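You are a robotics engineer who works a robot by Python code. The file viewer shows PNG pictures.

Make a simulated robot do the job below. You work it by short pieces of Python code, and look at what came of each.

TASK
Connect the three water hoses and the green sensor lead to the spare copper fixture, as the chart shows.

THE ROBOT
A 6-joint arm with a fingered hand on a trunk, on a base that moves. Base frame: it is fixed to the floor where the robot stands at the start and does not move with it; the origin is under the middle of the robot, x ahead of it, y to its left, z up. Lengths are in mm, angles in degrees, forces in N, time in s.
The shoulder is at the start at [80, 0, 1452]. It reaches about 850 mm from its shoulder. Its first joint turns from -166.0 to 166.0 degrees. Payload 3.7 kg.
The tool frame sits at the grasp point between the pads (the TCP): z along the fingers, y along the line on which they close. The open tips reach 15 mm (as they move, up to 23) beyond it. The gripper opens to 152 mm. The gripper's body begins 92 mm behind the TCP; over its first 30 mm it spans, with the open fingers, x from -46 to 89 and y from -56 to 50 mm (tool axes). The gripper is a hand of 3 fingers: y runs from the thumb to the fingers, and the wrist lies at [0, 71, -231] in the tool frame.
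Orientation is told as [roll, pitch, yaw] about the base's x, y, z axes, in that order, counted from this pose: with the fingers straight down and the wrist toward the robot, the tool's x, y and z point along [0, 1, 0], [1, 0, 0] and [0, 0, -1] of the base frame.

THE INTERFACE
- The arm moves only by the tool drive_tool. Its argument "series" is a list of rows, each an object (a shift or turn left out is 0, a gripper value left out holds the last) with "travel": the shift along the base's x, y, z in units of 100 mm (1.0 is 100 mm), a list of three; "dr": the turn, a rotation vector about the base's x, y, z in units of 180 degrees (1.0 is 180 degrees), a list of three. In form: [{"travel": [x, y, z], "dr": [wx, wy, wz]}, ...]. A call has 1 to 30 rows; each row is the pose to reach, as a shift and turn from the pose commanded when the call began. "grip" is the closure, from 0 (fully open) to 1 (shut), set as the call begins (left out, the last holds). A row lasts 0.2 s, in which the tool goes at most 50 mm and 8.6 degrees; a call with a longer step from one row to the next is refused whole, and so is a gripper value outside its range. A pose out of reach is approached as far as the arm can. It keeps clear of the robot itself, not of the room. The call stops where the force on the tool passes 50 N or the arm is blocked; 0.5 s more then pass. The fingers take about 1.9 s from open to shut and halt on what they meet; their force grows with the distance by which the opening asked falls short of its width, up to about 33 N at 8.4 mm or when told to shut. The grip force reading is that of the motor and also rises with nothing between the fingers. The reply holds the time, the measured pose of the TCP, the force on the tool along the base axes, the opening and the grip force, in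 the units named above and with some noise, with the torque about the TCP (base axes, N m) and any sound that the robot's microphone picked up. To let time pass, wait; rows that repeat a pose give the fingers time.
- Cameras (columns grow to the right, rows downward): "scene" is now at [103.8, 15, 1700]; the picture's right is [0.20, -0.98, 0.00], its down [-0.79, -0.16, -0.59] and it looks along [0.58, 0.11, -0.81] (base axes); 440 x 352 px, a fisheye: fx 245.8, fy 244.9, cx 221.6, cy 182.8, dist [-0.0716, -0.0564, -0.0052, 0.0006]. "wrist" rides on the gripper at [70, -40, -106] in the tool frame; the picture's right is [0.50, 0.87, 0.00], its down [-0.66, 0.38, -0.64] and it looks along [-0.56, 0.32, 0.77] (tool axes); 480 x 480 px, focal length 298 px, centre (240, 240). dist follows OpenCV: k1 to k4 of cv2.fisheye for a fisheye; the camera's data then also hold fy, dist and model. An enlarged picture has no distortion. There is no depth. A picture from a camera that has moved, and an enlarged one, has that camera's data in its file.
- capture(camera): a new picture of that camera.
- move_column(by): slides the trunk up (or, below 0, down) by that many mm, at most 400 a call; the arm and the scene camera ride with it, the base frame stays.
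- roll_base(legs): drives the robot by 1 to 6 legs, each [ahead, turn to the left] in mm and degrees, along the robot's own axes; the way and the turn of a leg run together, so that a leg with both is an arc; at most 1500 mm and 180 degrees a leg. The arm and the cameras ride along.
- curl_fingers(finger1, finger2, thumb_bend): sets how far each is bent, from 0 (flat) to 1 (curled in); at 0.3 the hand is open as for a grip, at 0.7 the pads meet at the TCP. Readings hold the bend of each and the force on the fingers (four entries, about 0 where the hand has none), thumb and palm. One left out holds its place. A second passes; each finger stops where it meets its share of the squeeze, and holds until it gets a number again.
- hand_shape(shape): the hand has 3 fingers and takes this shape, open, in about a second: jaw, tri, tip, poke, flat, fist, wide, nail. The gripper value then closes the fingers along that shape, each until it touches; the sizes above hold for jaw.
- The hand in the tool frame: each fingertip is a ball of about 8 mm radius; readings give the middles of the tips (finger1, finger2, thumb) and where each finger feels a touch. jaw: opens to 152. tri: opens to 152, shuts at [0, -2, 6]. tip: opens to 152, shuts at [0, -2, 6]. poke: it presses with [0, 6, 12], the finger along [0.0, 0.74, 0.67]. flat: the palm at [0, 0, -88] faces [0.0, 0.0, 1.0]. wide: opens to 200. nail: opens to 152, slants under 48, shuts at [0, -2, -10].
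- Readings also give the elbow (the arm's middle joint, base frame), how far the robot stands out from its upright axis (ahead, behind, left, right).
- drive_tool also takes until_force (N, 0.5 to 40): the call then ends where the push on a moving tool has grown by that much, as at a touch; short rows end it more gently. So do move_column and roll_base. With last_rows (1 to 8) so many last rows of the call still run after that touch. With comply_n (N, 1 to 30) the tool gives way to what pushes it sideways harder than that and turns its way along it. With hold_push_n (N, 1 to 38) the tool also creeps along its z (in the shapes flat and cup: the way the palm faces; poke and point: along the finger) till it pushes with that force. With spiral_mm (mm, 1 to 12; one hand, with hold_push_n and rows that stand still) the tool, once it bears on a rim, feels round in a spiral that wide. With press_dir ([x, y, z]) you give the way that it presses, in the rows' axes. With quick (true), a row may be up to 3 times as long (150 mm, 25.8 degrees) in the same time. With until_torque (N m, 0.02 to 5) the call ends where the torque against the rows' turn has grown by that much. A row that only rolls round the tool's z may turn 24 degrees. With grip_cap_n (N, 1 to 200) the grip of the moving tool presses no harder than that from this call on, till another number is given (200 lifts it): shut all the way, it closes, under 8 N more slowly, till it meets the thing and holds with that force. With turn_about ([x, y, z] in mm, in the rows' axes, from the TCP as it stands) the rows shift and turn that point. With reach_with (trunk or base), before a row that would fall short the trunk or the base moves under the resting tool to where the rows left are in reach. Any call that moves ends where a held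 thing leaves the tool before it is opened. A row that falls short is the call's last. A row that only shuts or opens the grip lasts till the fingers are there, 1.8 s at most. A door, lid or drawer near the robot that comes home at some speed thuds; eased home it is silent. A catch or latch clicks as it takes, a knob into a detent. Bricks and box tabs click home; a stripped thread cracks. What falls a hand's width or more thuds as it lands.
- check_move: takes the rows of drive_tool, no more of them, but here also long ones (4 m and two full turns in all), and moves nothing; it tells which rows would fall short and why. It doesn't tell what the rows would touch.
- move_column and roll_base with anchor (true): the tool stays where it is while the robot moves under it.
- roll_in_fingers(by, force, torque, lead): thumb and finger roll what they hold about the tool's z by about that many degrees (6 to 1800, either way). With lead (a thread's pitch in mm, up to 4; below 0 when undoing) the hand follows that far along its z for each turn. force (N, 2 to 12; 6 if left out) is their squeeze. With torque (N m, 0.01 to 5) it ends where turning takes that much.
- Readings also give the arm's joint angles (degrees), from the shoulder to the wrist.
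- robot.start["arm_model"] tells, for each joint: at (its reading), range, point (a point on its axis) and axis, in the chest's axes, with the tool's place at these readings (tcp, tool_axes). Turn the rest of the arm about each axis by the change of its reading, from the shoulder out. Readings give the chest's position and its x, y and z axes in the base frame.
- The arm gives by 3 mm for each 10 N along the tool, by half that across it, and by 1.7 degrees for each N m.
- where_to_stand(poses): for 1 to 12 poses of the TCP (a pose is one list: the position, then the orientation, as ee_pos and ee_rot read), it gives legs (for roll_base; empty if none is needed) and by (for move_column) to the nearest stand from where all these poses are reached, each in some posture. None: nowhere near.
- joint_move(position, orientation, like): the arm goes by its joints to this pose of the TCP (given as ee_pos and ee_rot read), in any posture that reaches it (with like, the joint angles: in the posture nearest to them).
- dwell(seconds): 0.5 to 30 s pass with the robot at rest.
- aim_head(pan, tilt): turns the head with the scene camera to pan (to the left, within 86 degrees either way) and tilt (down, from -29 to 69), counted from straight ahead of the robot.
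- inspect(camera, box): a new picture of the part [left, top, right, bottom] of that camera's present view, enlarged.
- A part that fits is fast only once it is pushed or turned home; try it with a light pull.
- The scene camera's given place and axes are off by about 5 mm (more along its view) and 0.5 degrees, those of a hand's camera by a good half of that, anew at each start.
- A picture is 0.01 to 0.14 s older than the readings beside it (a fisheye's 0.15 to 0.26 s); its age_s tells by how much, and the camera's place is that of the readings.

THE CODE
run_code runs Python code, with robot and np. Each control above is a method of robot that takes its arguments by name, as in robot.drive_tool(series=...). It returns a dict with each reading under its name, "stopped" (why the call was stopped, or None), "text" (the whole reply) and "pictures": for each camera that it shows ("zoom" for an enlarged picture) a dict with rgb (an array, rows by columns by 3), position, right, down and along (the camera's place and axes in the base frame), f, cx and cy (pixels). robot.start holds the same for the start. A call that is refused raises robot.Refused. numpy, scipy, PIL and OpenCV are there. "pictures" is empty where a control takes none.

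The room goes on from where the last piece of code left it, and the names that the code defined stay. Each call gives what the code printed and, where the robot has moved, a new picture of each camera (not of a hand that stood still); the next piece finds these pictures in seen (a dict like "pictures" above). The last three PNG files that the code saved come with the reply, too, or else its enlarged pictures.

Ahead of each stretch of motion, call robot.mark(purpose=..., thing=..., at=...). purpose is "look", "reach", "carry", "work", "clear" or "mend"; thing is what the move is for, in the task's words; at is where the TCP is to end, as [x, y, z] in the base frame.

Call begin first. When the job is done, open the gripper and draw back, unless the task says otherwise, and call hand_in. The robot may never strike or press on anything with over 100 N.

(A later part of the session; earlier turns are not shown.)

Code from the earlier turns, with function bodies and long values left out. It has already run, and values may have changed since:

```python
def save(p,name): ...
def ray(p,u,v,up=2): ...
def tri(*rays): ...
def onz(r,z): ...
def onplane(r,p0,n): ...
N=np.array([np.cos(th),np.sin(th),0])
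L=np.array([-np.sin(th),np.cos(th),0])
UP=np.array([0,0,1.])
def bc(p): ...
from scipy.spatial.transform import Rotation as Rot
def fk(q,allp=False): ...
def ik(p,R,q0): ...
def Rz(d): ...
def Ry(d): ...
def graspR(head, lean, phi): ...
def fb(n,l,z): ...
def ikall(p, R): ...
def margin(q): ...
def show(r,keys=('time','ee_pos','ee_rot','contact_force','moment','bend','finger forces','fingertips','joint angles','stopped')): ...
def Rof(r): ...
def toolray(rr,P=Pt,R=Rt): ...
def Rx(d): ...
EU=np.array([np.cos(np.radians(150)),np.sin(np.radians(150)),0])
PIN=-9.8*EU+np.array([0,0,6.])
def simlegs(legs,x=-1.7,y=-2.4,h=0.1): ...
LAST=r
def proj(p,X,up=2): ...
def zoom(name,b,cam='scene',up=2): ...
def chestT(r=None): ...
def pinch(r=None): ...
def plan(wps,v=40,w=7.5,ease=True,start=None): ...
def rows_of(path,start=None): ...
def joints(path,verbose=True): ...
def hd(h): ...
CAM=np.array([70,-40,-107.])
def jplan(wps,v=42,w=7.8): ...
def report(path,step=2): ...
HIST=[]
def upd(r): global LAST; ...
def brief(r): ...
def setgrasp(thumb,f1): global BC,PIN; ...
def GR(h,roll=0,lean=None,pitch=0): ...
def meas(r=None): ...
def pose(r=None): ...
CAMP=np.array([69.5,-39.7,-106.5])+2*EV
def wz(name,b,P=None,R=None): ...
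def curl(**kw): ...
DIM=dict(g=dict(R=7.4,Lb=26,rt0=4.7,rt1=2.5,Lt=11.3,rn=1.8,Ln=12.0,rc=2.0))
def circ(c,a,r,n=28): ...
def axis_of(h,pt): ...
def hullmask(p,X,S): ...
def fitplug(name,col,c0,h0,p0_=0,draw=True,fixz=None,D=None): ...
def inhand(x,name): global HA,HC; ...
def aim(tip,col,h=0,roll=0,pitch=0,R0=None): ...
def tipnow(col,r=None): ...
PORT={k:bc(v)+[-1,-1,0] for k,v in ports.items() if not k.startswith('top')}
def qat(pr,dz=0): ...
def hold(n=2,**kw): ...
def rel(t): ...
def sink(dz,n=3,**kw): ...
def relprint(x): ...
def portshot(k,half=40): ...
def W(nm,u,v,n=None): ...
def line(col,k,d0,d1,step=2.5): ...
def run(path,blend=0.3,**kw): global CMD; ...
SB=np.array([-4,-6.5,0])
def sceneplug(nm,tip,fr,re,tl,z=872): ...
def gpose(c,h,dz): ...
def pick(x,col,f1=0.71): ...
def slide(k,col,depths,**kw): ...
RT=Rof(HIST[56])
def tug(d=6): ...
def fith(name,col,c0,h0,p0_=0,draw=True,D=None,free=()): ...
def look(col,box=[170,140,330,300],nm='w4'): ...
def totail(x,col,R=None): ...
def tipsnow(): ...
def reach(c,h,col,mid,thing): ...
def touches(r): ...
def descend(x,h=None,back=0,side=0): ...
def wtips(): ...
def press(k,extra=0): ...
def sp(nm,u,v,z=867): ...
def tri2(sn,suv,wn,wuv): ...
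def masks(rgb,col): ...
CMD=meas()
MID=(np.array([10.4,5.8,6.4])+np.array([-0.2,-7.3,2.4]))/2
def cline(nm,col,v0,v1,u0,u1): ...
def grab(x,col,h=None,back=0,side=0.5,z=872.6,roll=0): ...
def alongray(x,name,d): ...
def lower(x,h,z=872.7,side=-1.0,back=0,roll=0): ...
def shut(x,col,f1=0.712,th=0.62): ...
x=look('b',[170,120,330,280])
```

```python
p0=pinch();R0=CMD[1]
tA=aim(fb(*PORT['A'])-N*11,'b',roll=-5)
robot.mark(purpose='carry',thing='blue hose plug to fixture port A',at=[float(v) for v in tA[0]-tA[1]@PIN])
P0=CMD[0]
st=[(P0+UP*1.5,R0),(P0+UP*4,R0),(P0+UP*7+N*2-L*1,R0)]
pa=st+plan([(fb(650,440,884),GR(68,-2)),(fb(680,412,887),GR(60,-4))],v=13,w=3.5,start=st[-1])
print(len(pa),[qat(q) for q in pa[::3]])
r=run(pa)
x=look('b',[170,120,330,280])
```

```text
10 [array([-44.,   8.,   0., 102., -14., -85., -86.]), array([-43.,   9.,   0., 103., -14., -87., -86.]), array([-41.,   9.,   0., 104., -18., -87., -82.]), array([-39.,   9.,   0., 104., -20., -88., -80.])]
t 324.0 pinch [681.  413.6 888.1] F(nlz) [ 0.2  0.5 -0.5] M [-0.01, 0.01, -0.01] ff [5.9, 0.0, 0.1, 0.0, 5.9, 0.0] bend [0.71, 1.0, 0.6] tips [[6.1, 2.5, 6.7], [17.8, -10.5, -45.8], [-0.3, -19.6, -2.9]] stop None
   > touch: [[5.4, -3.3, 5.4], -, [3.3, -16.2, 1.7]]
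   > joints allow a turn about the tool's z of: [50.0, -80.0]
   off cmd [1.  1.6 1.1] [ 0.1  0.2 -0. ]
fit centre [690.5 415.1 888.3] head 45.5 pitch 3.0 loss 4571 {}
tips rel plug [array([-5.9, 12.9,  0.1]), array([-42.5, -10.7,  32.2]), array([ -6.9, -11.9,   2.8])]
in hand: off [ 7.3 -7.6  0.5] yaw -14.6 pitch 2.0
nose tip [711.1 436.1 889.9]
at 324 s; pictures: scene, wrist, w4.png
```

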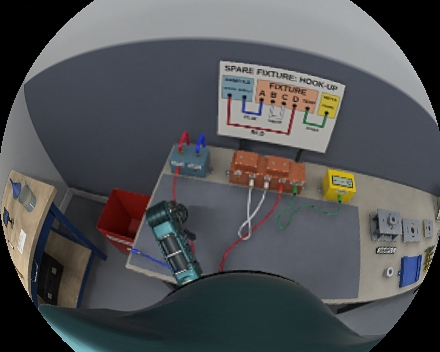

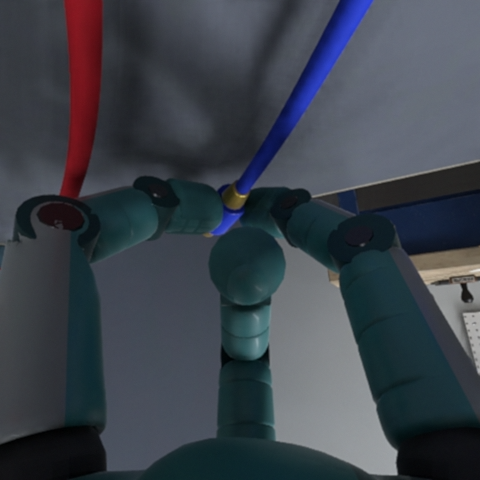

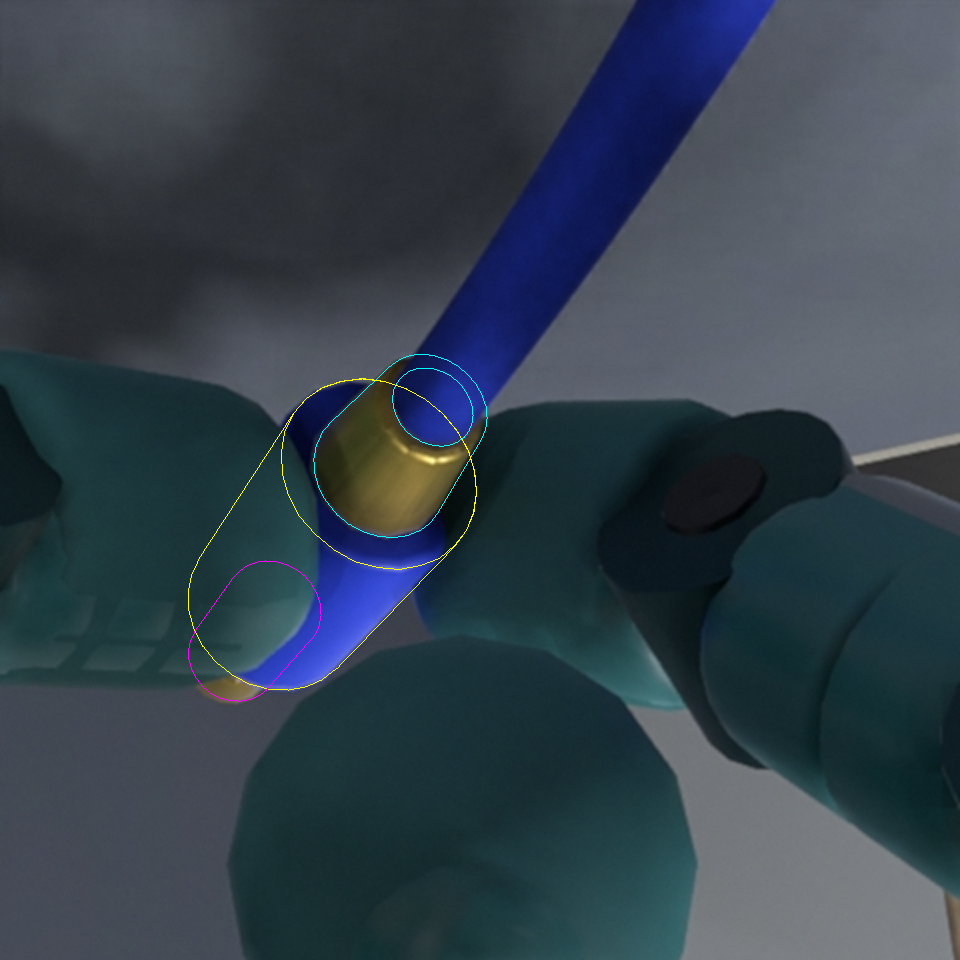

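```python
tA=aim(fb(*PORT['A'])-N*11,'b',roll=-5)
pa=plan([(fb(742,330,891),GR(42,-4)),(fb(800,245,897),GR(22,-5)),(tA[0]-N*18+L*2,tA[1]),tA],v=17,w=4.5)
print(len(pa),[qat(q) for q in pa[::4]],qat(pa[-1]));report(pa,4)
r=run(pa)
x=look('b')
```

```text
19 [array([-38.,   9.,   0., 104., -21., -88., -79.]), array([-30.,   9.,   0., 104., -22., -90., -76.]), array([-24.,  11.,   0., 102., -25., -92., -72.]), array([-18.,  14.,   0.,  98., -28., -94., -66.]), array([-11.,  22.,   0.,  89., -28., -96., -66.])] [-10.  24.   0.  85. -28. -94. -66.]
[685.4 406.  887.5] cam [636.7 292.7 935.1]
[725.  353.4 889.8] cam [654.8 252.1 937.4]
[762.8 299.6 892.9] cam [672.6 215.7 940.6]
[799.9 245.2 897. ] cam [693.  183.9 944.9]
[839.3 195.1 902. ] cam [728.2 148.9 956.6]
[856.5 193.2 902. ] cam [745.4 147.  956.6]
t 328.1 pinch [855.3 192.5 902.3] F(nlz) [-0.2  0.3  0.2] M [0.01, 0.01, -0.03] ff [6.0, 0.1, 0.0, 0.1, 6.3, 0.0] bend [0.71, 1.0, 0.6] tips [[5.3, 3.1, 6.1], [17.8, -10.5, -45.8], [-0.3, -19.6, -2.9]] stop None
   > touch: [[4.4, -2.8, 6.5], -, [2.9, -16.1, 3.0]]
   > joints allow a turn about the tool's z of: [250.0, -90.0]
   off cmd [-1.2 -0.7  0.2] [-0.2  0.2  0.2]
fit centre [868.4 188.4 901.4] head -2.4 pitch 3.4 loss 5350 {}
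tips rel plug [array([-9.1, 11.8,  2.5]), array([-43. , -12.6,  36.2]), array([ -9.3, -13. ,   4.9])]
in hand: off [10.8 -7.5 -0.7] yaw -17.4 pitch 5.2
nose tip [897.8 187.2 903.2]
at 328 s; pictures: scene, wrist, w4.png
```

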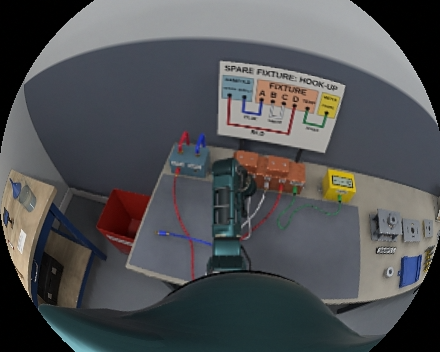

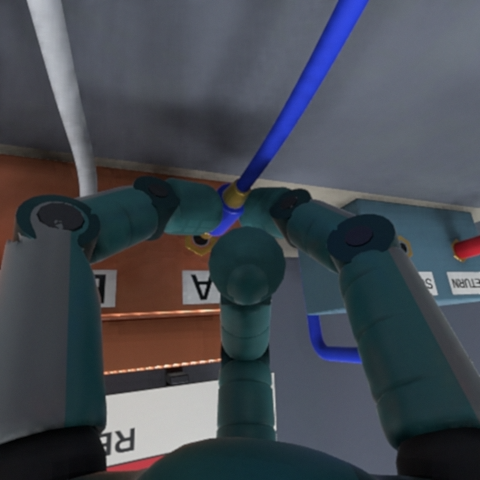

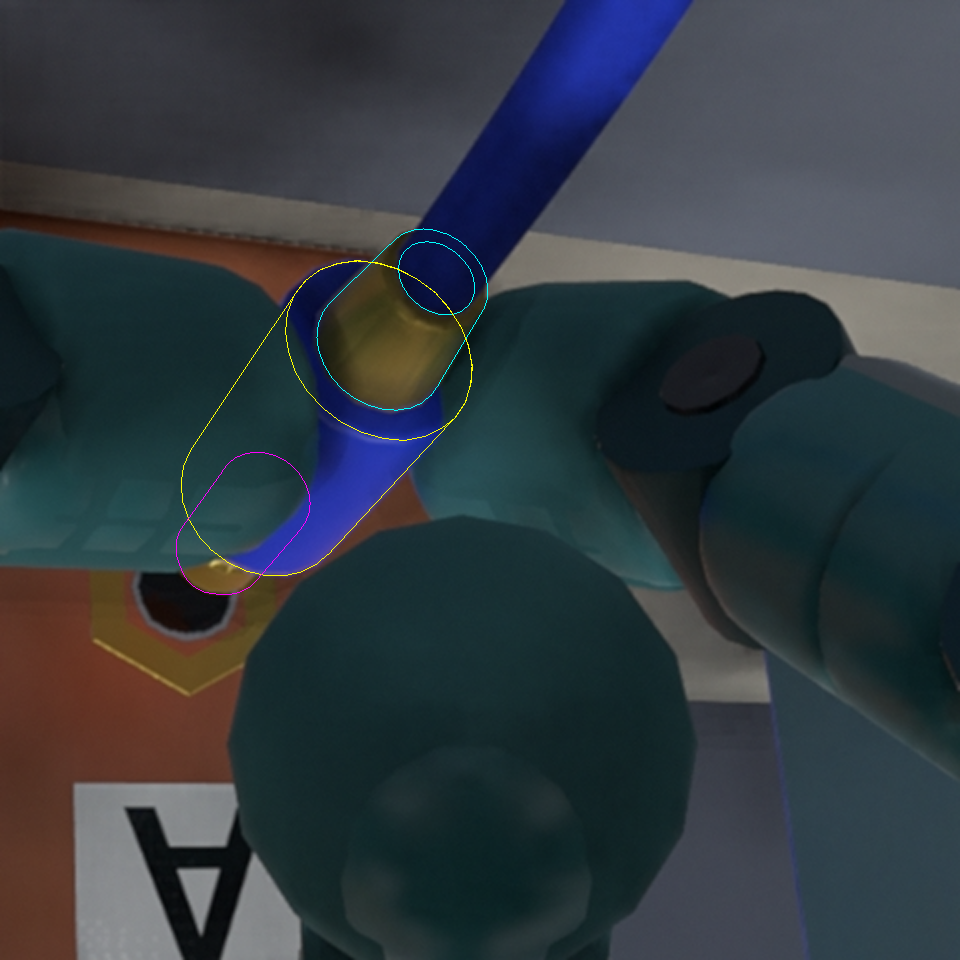

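```python
print(W('w4',184,592),W('w4',190,695)-[0,0,10.45],W('w4',94,640)-[0,-9.05,5.22],W('w4',75,784)-[0,-11.2,19.1],PORT['A'])
wz('w6',[185,175,265,255])
x2=fith('w6','b',x[:3],x[3],x[4]);print(bc(x2[:3]+axis_of(x2[3],x2[4])*(13+DIM['h']['Ln'])));print(DIM)
zoom('s1',[130,180,250,300])
```

```text
[906.  187.2 902.7] [906.  187.4 902.5] [906.  187.5 902.7] [906.  187.6 902.5] [906.  187.8 902.7]
fit centre [867.8 188.3 901.7] head -2.2 pitch 3.2 loss 20172 {}
[897.2 187.1 903.3]
{'g': {'R': 7.4, 'Lb': 26, 'rt0': 4.7, 'rt1': 2.5, 'Lt': 10.2, 'rn': 1.8, 'Ln': 12.0, 'rc': 2.0}, 'h': {'R': 7.25, 'Lb': 26, 'rt0': 4.9, 'rt1': 3.8, 'Lt': 10, 'rn': 4.1, 'Ln': 16.5, 'rc': 2.8}}
at 328 s; pictures: w6.png, s1.png
```

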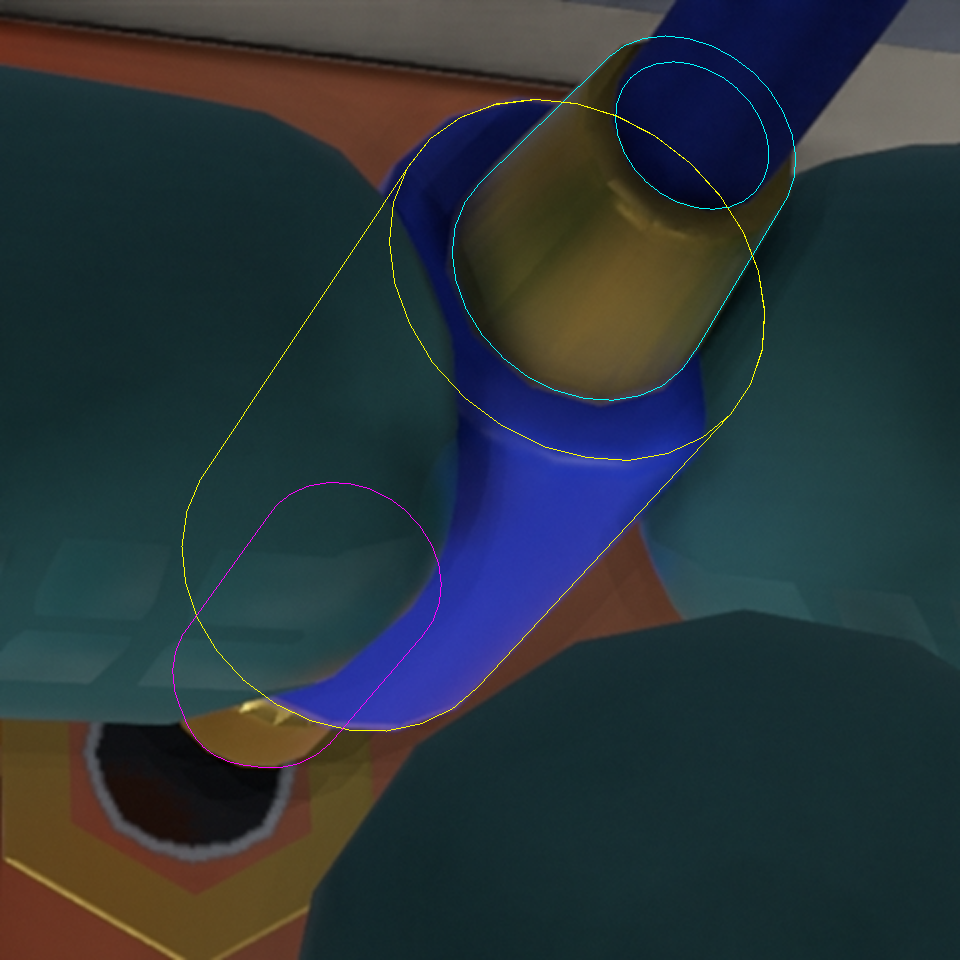

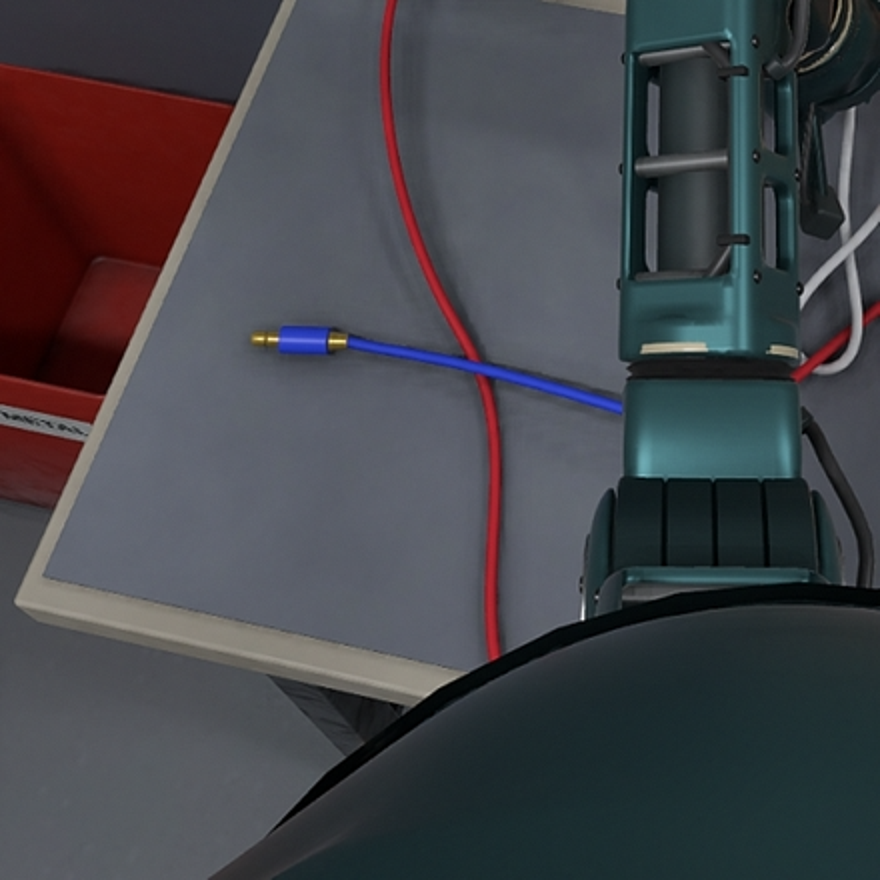

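```python
PORT['A']=np.array([906,187.4,902.6])
inhand((x+x2)/2,'w6')
p_,R_=aim(fb(*PORT['A'])+N*12,'b',R0=CMD[1])
robot.mark(purpose='work',thing='blue hose plug into fixture port A',at=[float(v) for v in p_-R_@PIN])
r=slide('A','b',(-7,-5,-3,-1,1,3,5,7,9,11,12.5),until_force=6)
x=look('b')
```

```text
in hand: off [10.4 -7.5 -0.6] yaw -17.3 pitch 5.1
t 330.8 pinch [877.8 193.6 905.4] F(nlz) [-0.7  2.   0. ] M [0.03, 0.02, 0.01] ff [2.0, 0.0, 0.0, 0.0, 0.1, 0.0] bend [0.73, 1.0, 0.61] tips [[1.4, -0.2, 3.1], [17.8, -10.5, -45.8], [0.6, -15.5, -5.5]] stop None
   > touch: [[0.8, -4.4, 12.3], -, -]
   > joints allow a turn about the tool's z of: [250.0, -90.0]
   off cmd [0.9 1.9 1.6] [ 0.4 -0.1 -0.2]
fit centre [893.9 192.5 897. ] head 21.7 pitch -22.3 loss 0 {}
tips rel plug [array([-13.6,   5.9,  11.5]), array([-63.8,   1.3,  44.2]), array([-23.8,  -7.3,  14.2])]
in hand: off [17.2 -3.7 -5.2] yaw 5.7 pitch -15.5
nose tip [919.3 202.6 885.8]
at 331 s; pictures: scene, wrist, w4.png
```

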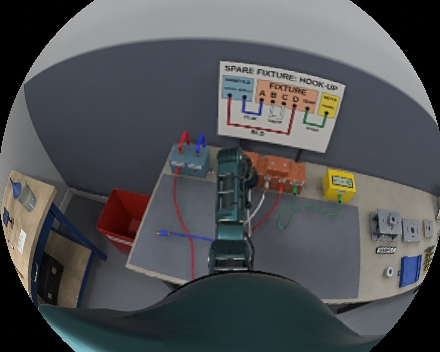

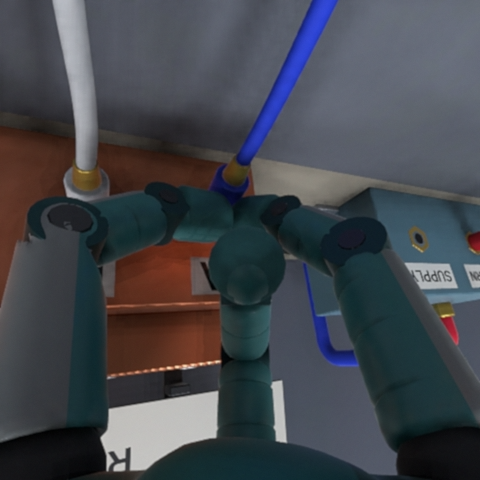

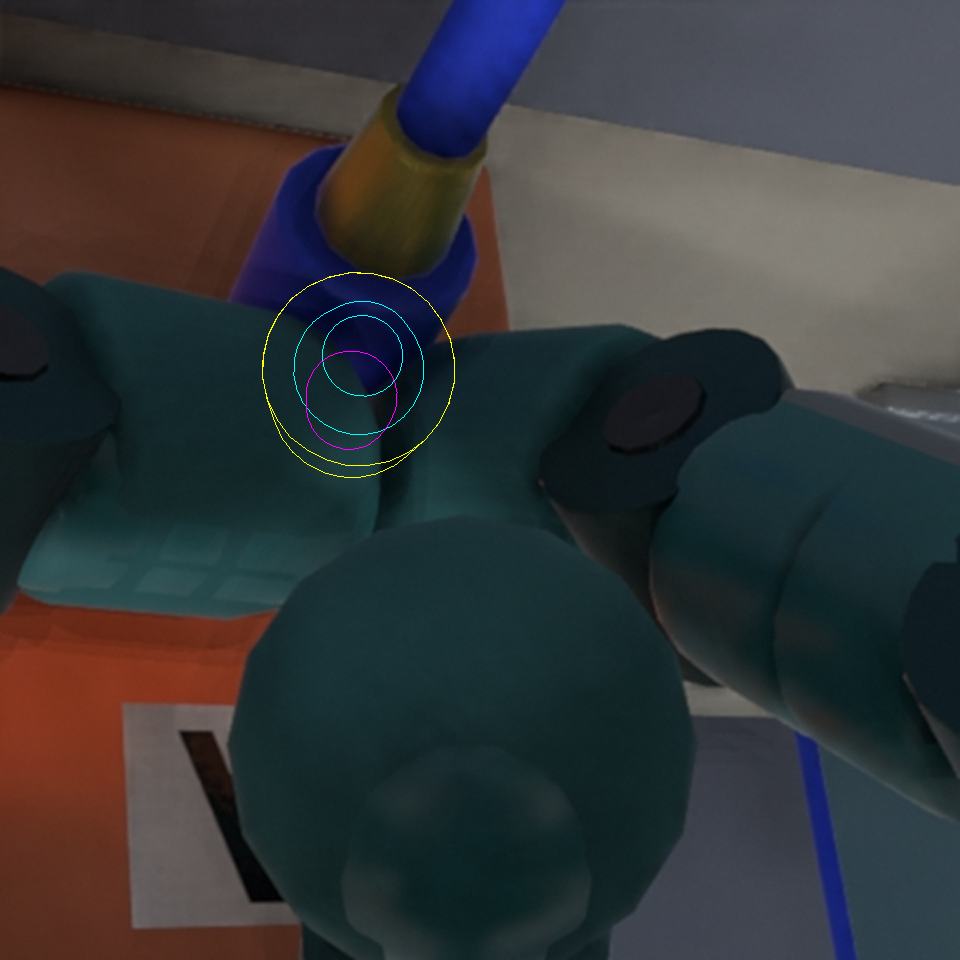

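```python
wz('w5',[160,110,340,290],*meas())
x=fith('w5','b',fb(884,187.4,899.5),0,8)
print(bc(x[:3]+axis_of(x[3],x[4])*(13+DIM['h']['Ln'])),bc(x[:3]-axis_of(x[3],x[4])*22));tipsnow()
print(bc(RT@EU), Rot.from_matrix(RT@CMD[1].T).as_rotvec(degrees=True))
```

```text
fit centre [886.1 188.3 898.6] head -0.0 pitch 8.7 loss 4701 {}
[915.2 188.3 903. ] [864.3 188.3 895.2]
f1 [883.2 196.6 910. ] th [879.2 179.7 912.6] mid [881.2 188.2 911.3]
[0.8 0.  0.6] [ -1.1  -5.4 -18.5]
at 331 s; pictures: w5.png
```

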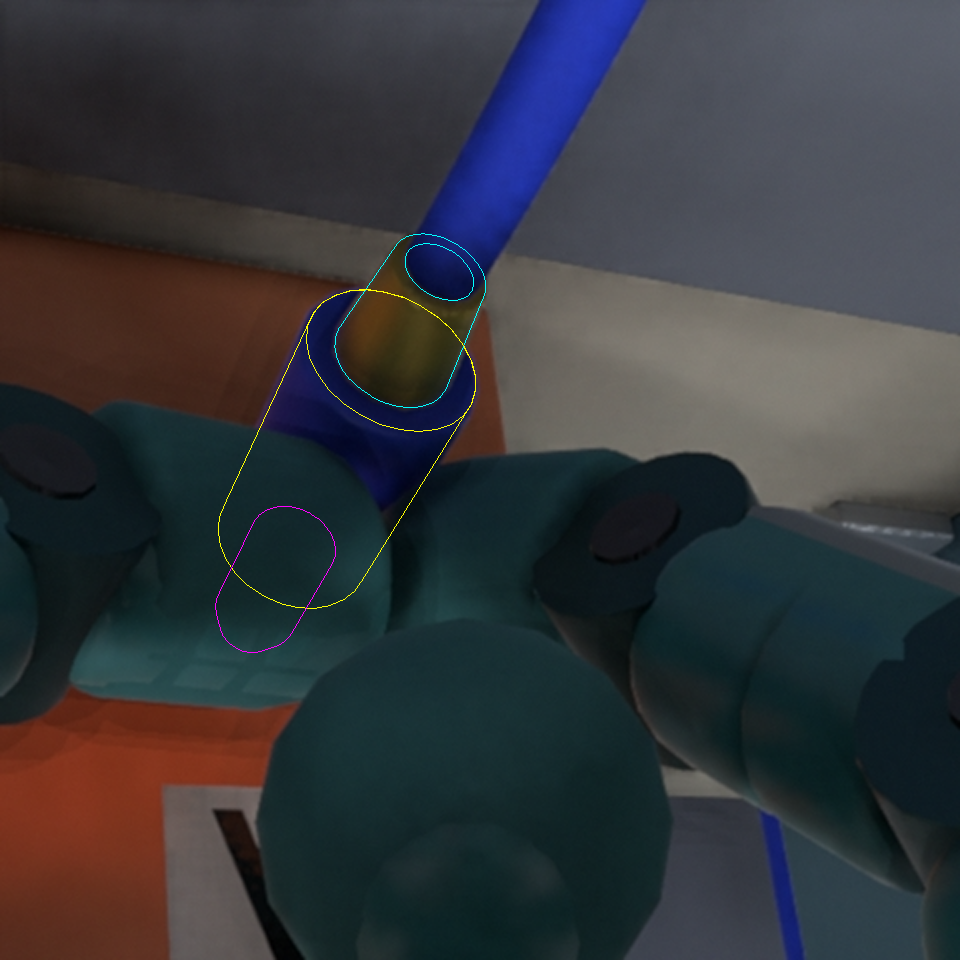

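```python
robot.mark(purpose='reach',thing='tail of the blue plug in port A',at=[float(v) for v in fb(858,186,905)])
P,R=CMD
r=run([(P+UP*3,R)])
r=curl(finger1=0.62,thumb_bend=0.583)
wz('w5',[160,110,340,290],*meas())
x=fith('w5','b',x[:3],0,7)
print(bc(x[:3]+axis_of(x[3],x[4])*(13+DIM['h']['Ln'])),bc(x[:3]-axis_of(x[3],x[4])*22))
```

```text
t 331.5 pinch [877.7 192.  907.4] F(nlz) [0.4 0.8 0.5] M [0.0, 0.02, -0.04] ff [0.5, 0.0, 0.1, 0.0, 0.1, 0.0] bend [0.75, 1.0, 0.59] tips [[-1.8, -1.1, 0.9], [17.8, -10.5, -45.8], [0.2, -18.9, -3.4]] stop None
   > touch: [[-2.6, -7.1, 10.2], -, -]
   > joints allow a turn about the tool's z of: [250.0, -90.0]
   off cmd [0.8 0.4 0.6] [ 0.2 -0.1 -0.3]
t 332.5 pinch [877.6 192.  907.6] F(nlz) [-0.1  0.2 -0.1] M [0.07, -0.02, 0.01] ff [0.0, 0.0, 0.0, 0.1, 0.0, 0.1] bend [0.62, 1.0, 0.59] tips [[20.3, 11.9, 6.3], [17.8, -10.5, -45.8], [-0.8, -23.9, 1.3]] stop None
fit centre [884.7 190.  898. ] head -3.7 pitch 9.8 loss 6137 {}
[913.7 188.1 903. ] [863.1 191.4 894.2]
at 333 s; pictures: scene, wrist, w5.png
```

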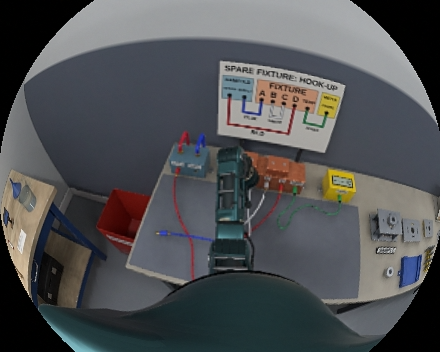

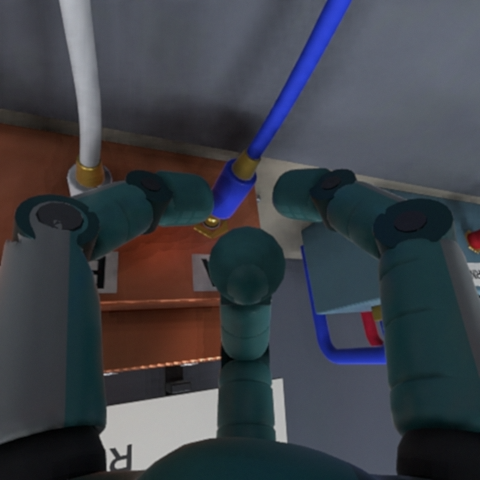

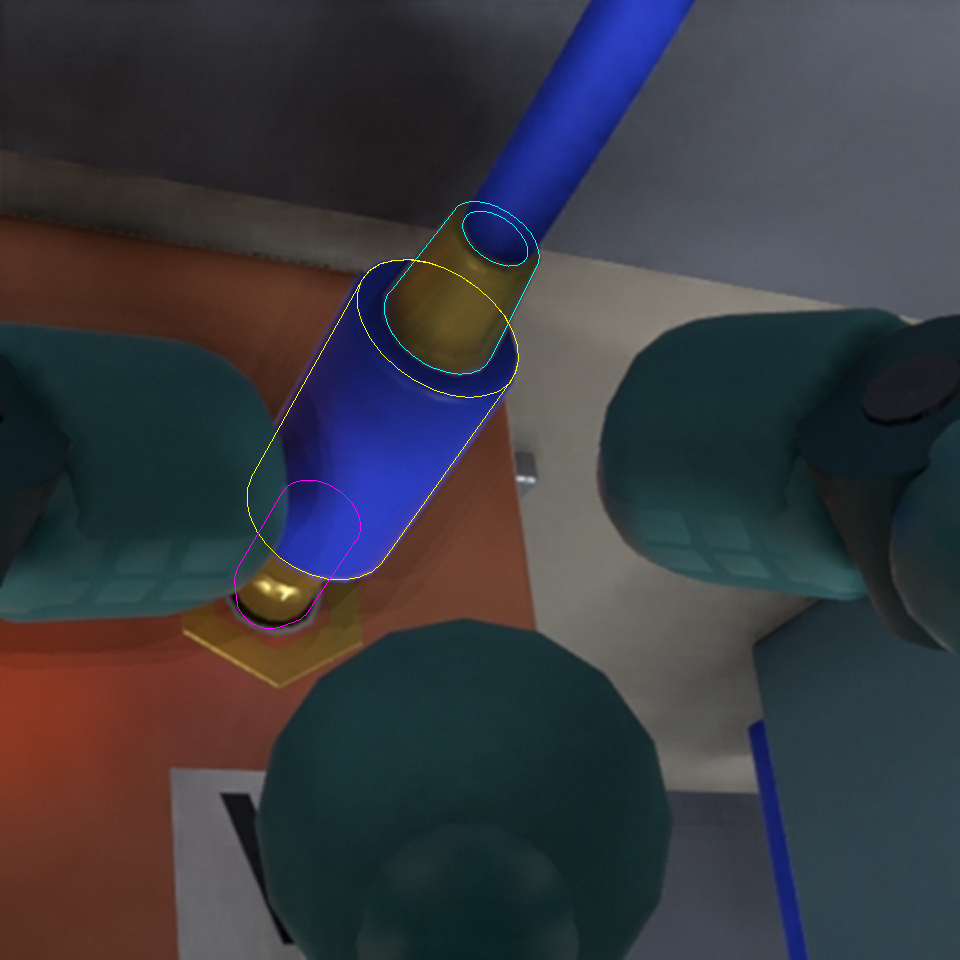

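```python
xx=x.copy();xx[3]=x[3]*2*0.8;xx[4]=x[4]/.7*0.85
x=totail(xx,'b')
print(bc(x[:3]+axis_of(x[3],x[4])*(13+DIM['h']['Ln'])),bc(x[:3]-axis_of(x[3],x[4])*22))
P,R=meas();print('closed mid would be',bc(P+R@MID))
```

```text
t 334.0 pinch [859.2 189.  891.9] F(nlz) [ 0.3 -0.2  0. ] M [0.02, -0.03, 0.0] ff [0.0, 0.1, 0.0, 0.0, 0.1, 0.0] bend [0.62, 1.0, 0.59] tips [[21.2, 11.6, 5.4], [17.8, -10.5, -45.8], [-0.8, -23.9, 1.3]] stop None
   > joints allow a turn about the tool's z of: [230.0, -120.0]
   off cmd [-0.9  0.6 -0.9] [0.4 0.  0. ]
fit centre [882.2 189.4 899. ] head -3.9 pitch 10.0 loss 2614 {}
tips rel plug [array([-29. ,  18.2,  -8.9]), array([-53.6,  -9. ,  28.1]), array([-23.4, -22.8,  -6.5])]
[911.2 187.4 904.1] [860.6 190.8 895.2]
closed mid would be [862.6 191.8 894. ]
at 334 s; pictures: scene, wrist, w5.png
```

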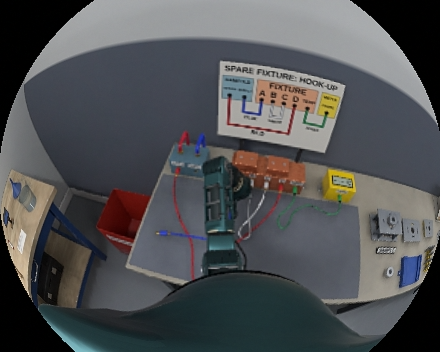

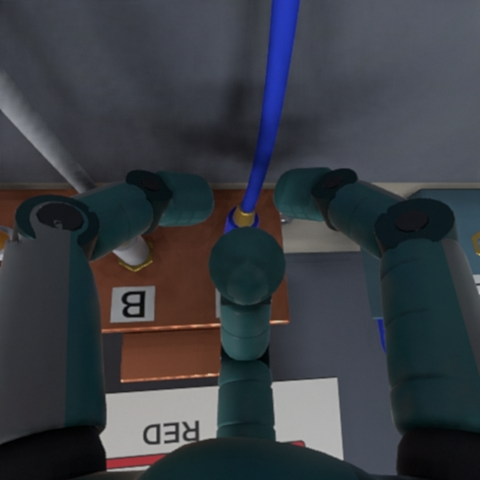

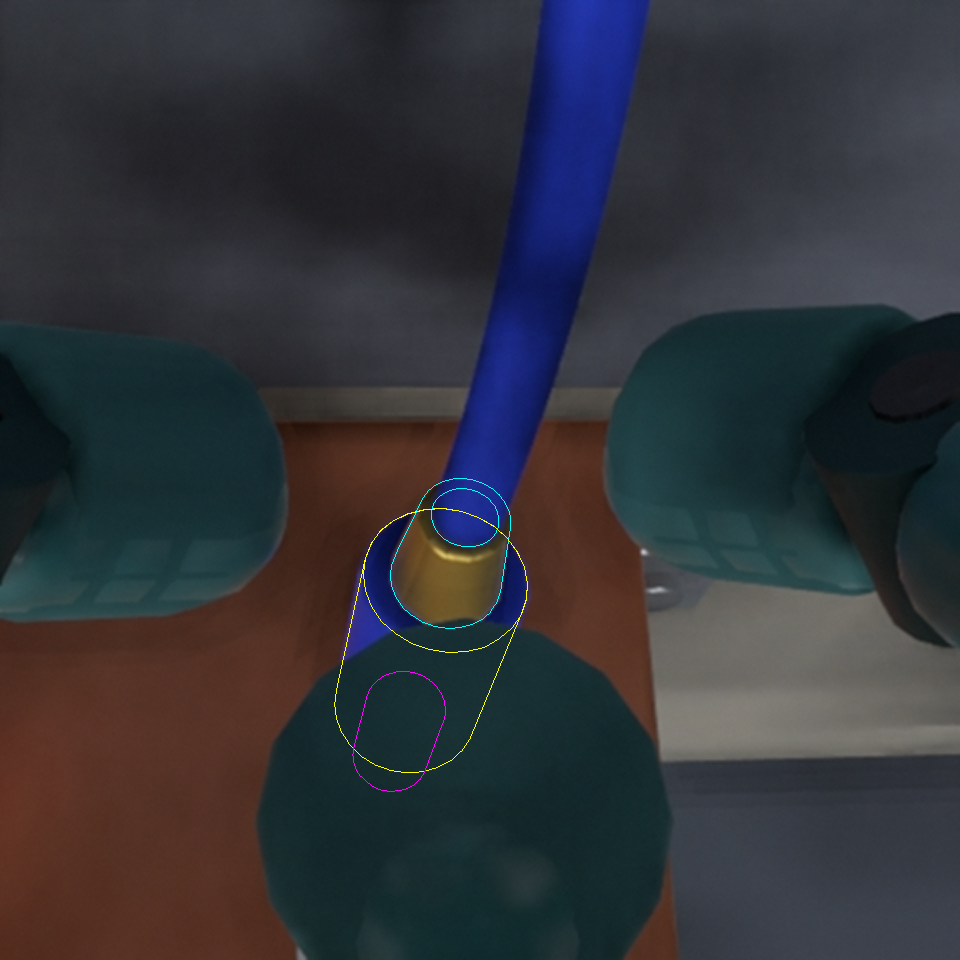

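```python
P1,R1=meas(HIST[-2]);c1=P1+R1@CAMP
P2,R2=meas();c2=P2+R2@CAMP
xm=x[:3]+(P2-CMD[0])
def rear(x_,c): return c-axis_of(x_[3],x_[4])*13
xx0=np.r_[xx[:3],-3.7,9.8]
for A_,B_ in ((xx0[:3],xm),(rear(xx0,xx0[:3]),rear(x,xm))):
    d1=(A_-c1)/np.linalg.norm(A_-c1);d2=(B_-c2)/np.linalg.norm(B_-c2)
    t=np.linalg.lstsq(np.c_[d1,-d2],c2-c1,rcond=None)[0]
    print(bc(c1+d1*t[0]),bc(c2+d2*t[1]),bc(A_),bc(B_))
print(bc(c1),bc(c2))
```

```text
[885.7 190.4 897.4] [885.7 190.2 897.2] [884.7 190.  898. ] [881.6 189.8 898.4]
[873.1 191.4 894.9] [873.1 191.2 894.6] [871.9 190.8 895.8] [868.8 190.7 896.2]
[773.1 140.1 967.9] [739.  175.1 943.3]
at 334 s; pictures: none, as the robot has not moved
```

```python
robot.mark(purpose='work',thing='press the blue plug home in port A',at=[float(v) for v in CMD[0]+N*19+UP*10])
def press2(k,extra=0):
    r=curl(finger1=0.725,thumb_bend=0.68);m=tipsnow()
    P,R=CMD;dl=PORT[k][1]+0.8-m[1];dz=PORT[k][2]+2.0-m[2];dn=872.5-m[0]+9.5+extra
    print('dn dl dz',dn,dl,dz)
    if LAST['finger forces'][0]>3.5:
        fn=[.06,.15,.28,.43,.58,.72,.84,.93,1];fz=[.3,.6,.85,.95,1,1,1,1,1]
        r=run([(P+N*dn*a+UP*dz*b+L*dl*b,R) for a,b in zip(fn,fz)],until_force=22);tipsnow()
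    return r
r=press2('A')
wz('w5',[160,110,340,290])
```

```text
t 335.2 pinch [858.6 188.4 892.2] F(nlz) [-1.4 -0.  -0.2] M [-0.02, 0.07, -0.06] ff [7.1, 0.1, 0.2, 0.0, 8.5, 0.0] bend [0.67, 1.0, 0.68] tips [[12.4, 6.1, 8.3], [17.8, -10.5, -45.8], [0.3, -7.6, 1.3]] stop None
   > touch: [[7.9, 1.8, 6.5], -, [0.0, -5.2, 7.5]]
f1 [861.  200.9 889.9] th [861.6 182.6 896.8] mid [861.3 191.8 893.4]
dn dl dz 20.699414421561414 -3.5518717981333054 11.238363566647536
t 337.3 pinch [874.2 183.6 902.9] F(nlz) [-11.6  -0.4  -1.5] M [-0.01, 0.12, -0.04] ff [11.2, 0.0, 0.0, 0.0, 13.3, 0.1] bend [0.66, 1.0, 0.68] tips [[12.4, 6.1, 8.3], [17.8, -10.5, -45.8], [0.2, -9.9, 2.1]] stop None
   > touch: [[9.7, 2.7, 9.3], -, [-0.3, -6.3, 9.9]]
   > joints allow a turn about the tool's z of: [230.0, -110.0]
   > heard: snap
   off cmd [-6.2 -1.3 -0.9] [-0.1  0.9  0.3]
f1 [876.5 196.1 900.5] th [877.1 175.9 906.2] mid [876.8 186.  903.3]
at 337 s; pictures: scene, wrist, w5.png
```

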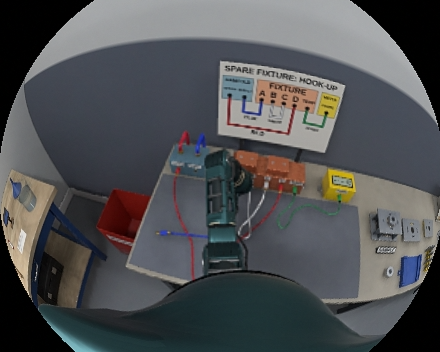

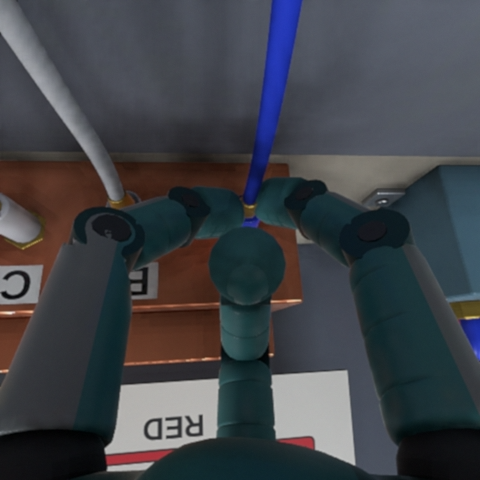

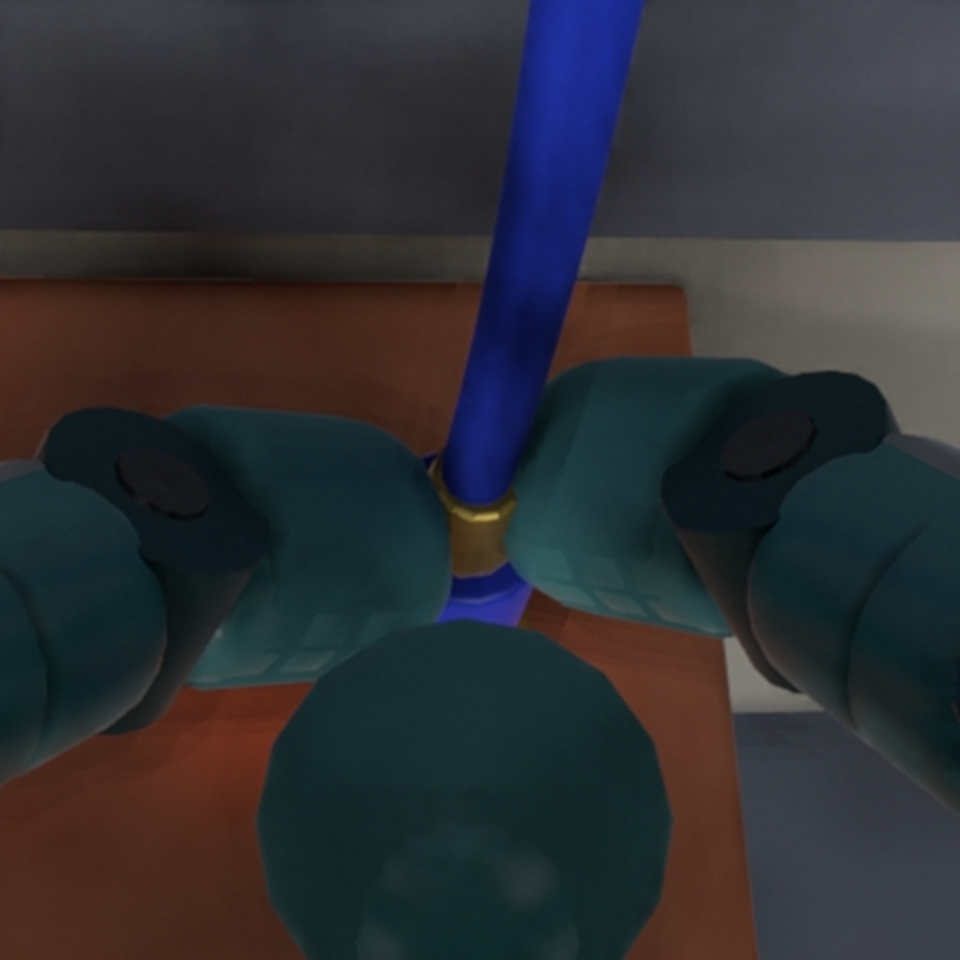

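```python
robot.mark(purpose='work',thing='light pull on the blue plug in port A',at=[float(v) for v in meas()[0]-N*6.5])
r=tug(6.5);tipsnow()
zoom('s1',[145,205,205,265])
```

```text
t 338.5 pinch [872.5 184.2 903. ] F(nlz) [ 4.4  0.3 -0.7] M [0.0, -0.04, -0.11] ff [9.4, 0.1, 0.0, 0.0, 11.3, 0.0] bend [0.66, 1.0, 0.69] tips [[12.4, 6.1, 8.3], [17.8, -10.5, -45.8], [-0.4, -7.7, 1.6]] stop None
   > touch: [[8.2, 1.9, 8.3], -, [0.9, -5.2, 10.2]]
   > joints allow a turn about the tool's z of: [230.0, -110.0]
   off cmd [4.7 0.5 0.2] [ 0.3 -0.1  0.1]
f1 [874.9 196.7 900.7] th [876.2 178.1 907.7] mid [875.5 187.4 904.2]
at 339 s; pictures: scene, wrist, s1.png
```

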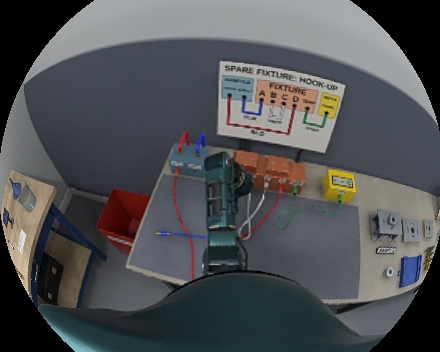

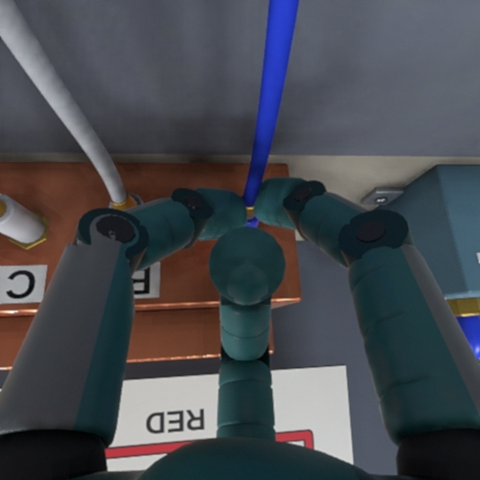

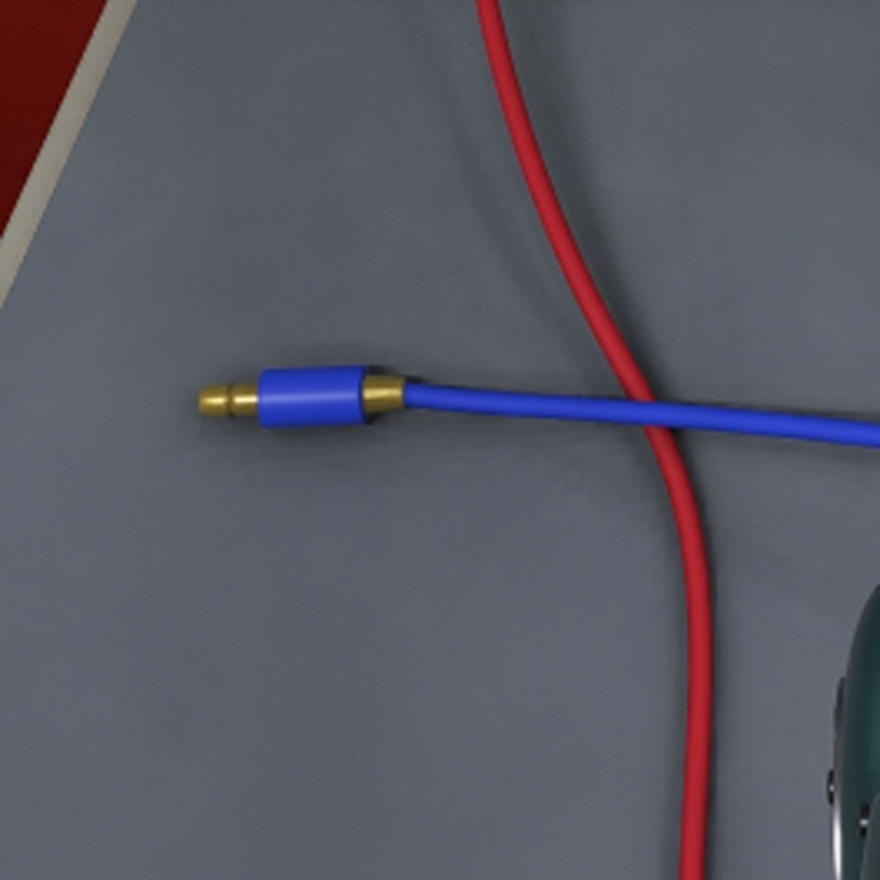

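```python
c,h=sceneplug('s1',(198,401),(260,398),(364,395),(405,393))
for hh in (h,h-5,h-10):
    t,R=gpose(c,hh,16);print(hh,qat((t-R@PIN,R)),qat((t-UP*16-R@PIN,R)),bc(t-R@PIN+R@CAM))
print([bc(onz(ray('s1',u,v),870))+SB for u,v in ((660,412),(880,435))])
```

```text
[644.6 394.8 872. ] 104.2 [15.7 26.4 10.4]
104.21325694441026 [ -27.   11.    0.  101.    9.  -85. -130.] [ -27.   11.    0.   98.    9.  -82. -131.] [696.4 277.4 935.3]
99.21325694441026 [ -28.   10.    0.  103.    6.  -85. -125.] [ -28.    9.    0.  100.    6.  -82. -125.] [686.  273.3 935.3]
94.21325694441026 [ -28.    8.    0.  105.    3.  -85. -120.] [ -28.    8.    0.  102.    3.  -82. -120.] [675.2 270.2 935.3]
[array([659.6, 307.1, 870. ]), array([665.1, 250.7, 870. ])]
at 339 s; pictures: none, as the robot has not moved
```

```python
robot.mark(purpose='clear',thing='blue plug in port A',at=[float(v) for v in CMD[0]+UP*30-N*5])
r=curl(finger1=0.622,thumb_bend=0.597)
x=reach(c,h,'b',[(fb(765,280,932),GR(48))],'other blue hose plug')
```

```text
t 339.4 pinch [867.4 184.4 902.5] F(nlz) [ 1.4 -0.1 -0.6] M [-0.02, 0.02, 0.0] ff [0.1, 0.0, 0.0, 0.1, 0.1, 0.1] bend [0.62, 1.0, 0.59] tips [[20.2, 11.3, 5.7], [17.8, -10.5, -45.8], [0.4, -23.9, 0.7]] stop None
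rows 16 min margin 12.9 max step [3. 3. 0. 6. 4. 3. 7.] end [ -26.   11.    0.  100.    9.  -84. -131.]
t 343.1 pinch [645.5 390.7 889.9] F(nlz) [ 0.7 -0.2  0.2] M [0.02, 0.02, -0.01] ff [0.0, 0.0, 0.1, 0.1, 0.1, 0.0] bend [0.62, 1.0, 0.6] tips [[20.2, 11.3, 5.7], [17.8, -10.5, -45.8], [0.4, -22.5, 1.2]] stop None
   > joints allow a turn about the tool's z of: [50.0, -30.0]
   off cmd [-0.8  0.2  1. ] [0.1 0.  0.3]
fit centre [647.8 392.9 873.2] head 104.6 pitch -0.0 loss 6719 {}
tips rel plug [array([-5.5, 22.8, 16. ]), array([-40.1,  -6.6,  48.8]), array([ -3.4, -16.6,  13.9])]
at 343 s; pictures: scene, wrist, w3.png
```

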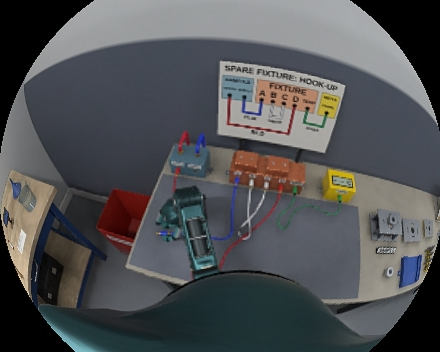

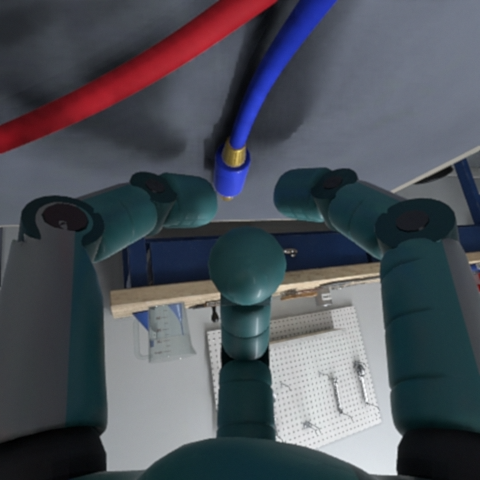

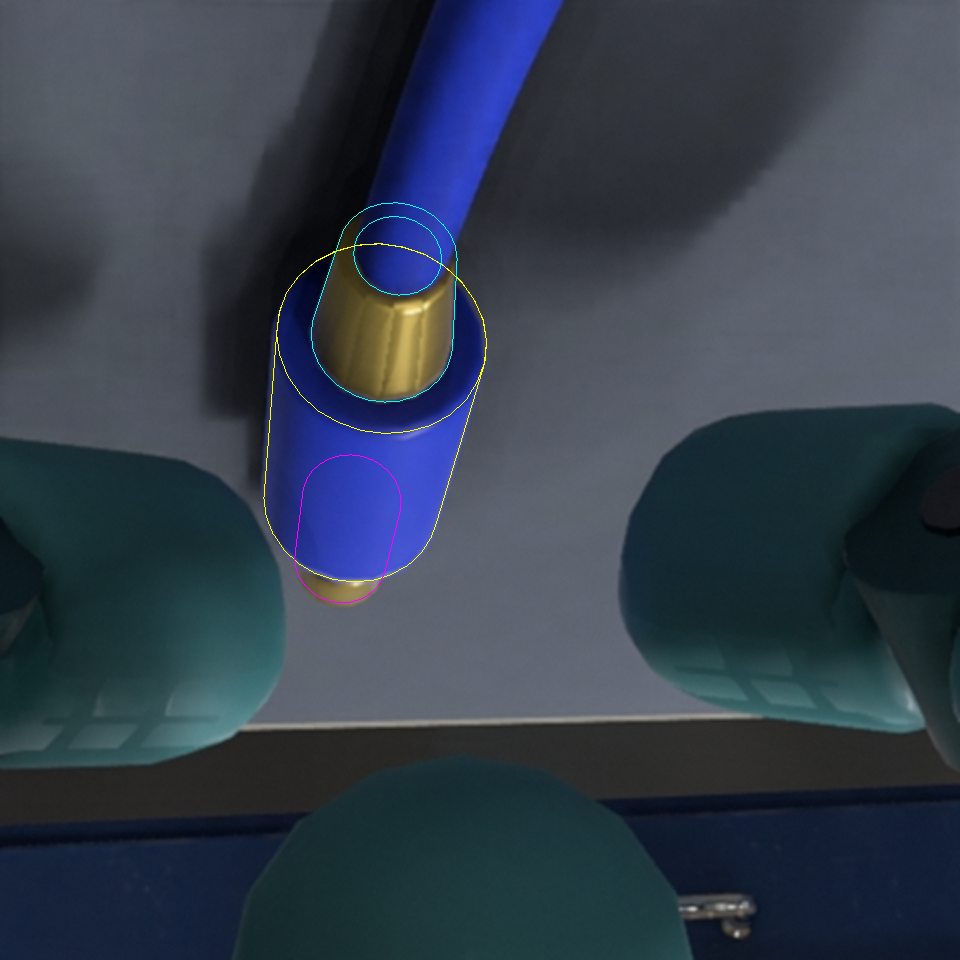

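```python
h=x[3]
robot.mark(purpose='reach',thing='other blue hose plug',at=[float(v) for v in gpose(x[:3],h,0)[0]-GR(h)@PIN])
r=lower(x,h,z=872.1)
```

```text
t 344.7 pinch [651.  388.7 872.5] F(nlz) [ 0.3 -0.3 -0.2] M [0.03, -0.01, 0.05] ff [0.0, 0.0, 0.1, 0.0, 0.0, 0.1] bend [0.62, 1.0, 0.59] tips [[20.2, 11.3, 5.7], [17.8, -10.5, -45.8], [0.3, -21.1, -2.3]] stop None
   > joints allow a turn about the tool's z of: [60.0, -30.0]
   off cmd [ 0.6 -0.2  0.4] [-0.   0.  -0.1]
world z: f1 872.3 th 873.7 [None, None, None]
at 345 s; pictures: scene, wrist
```

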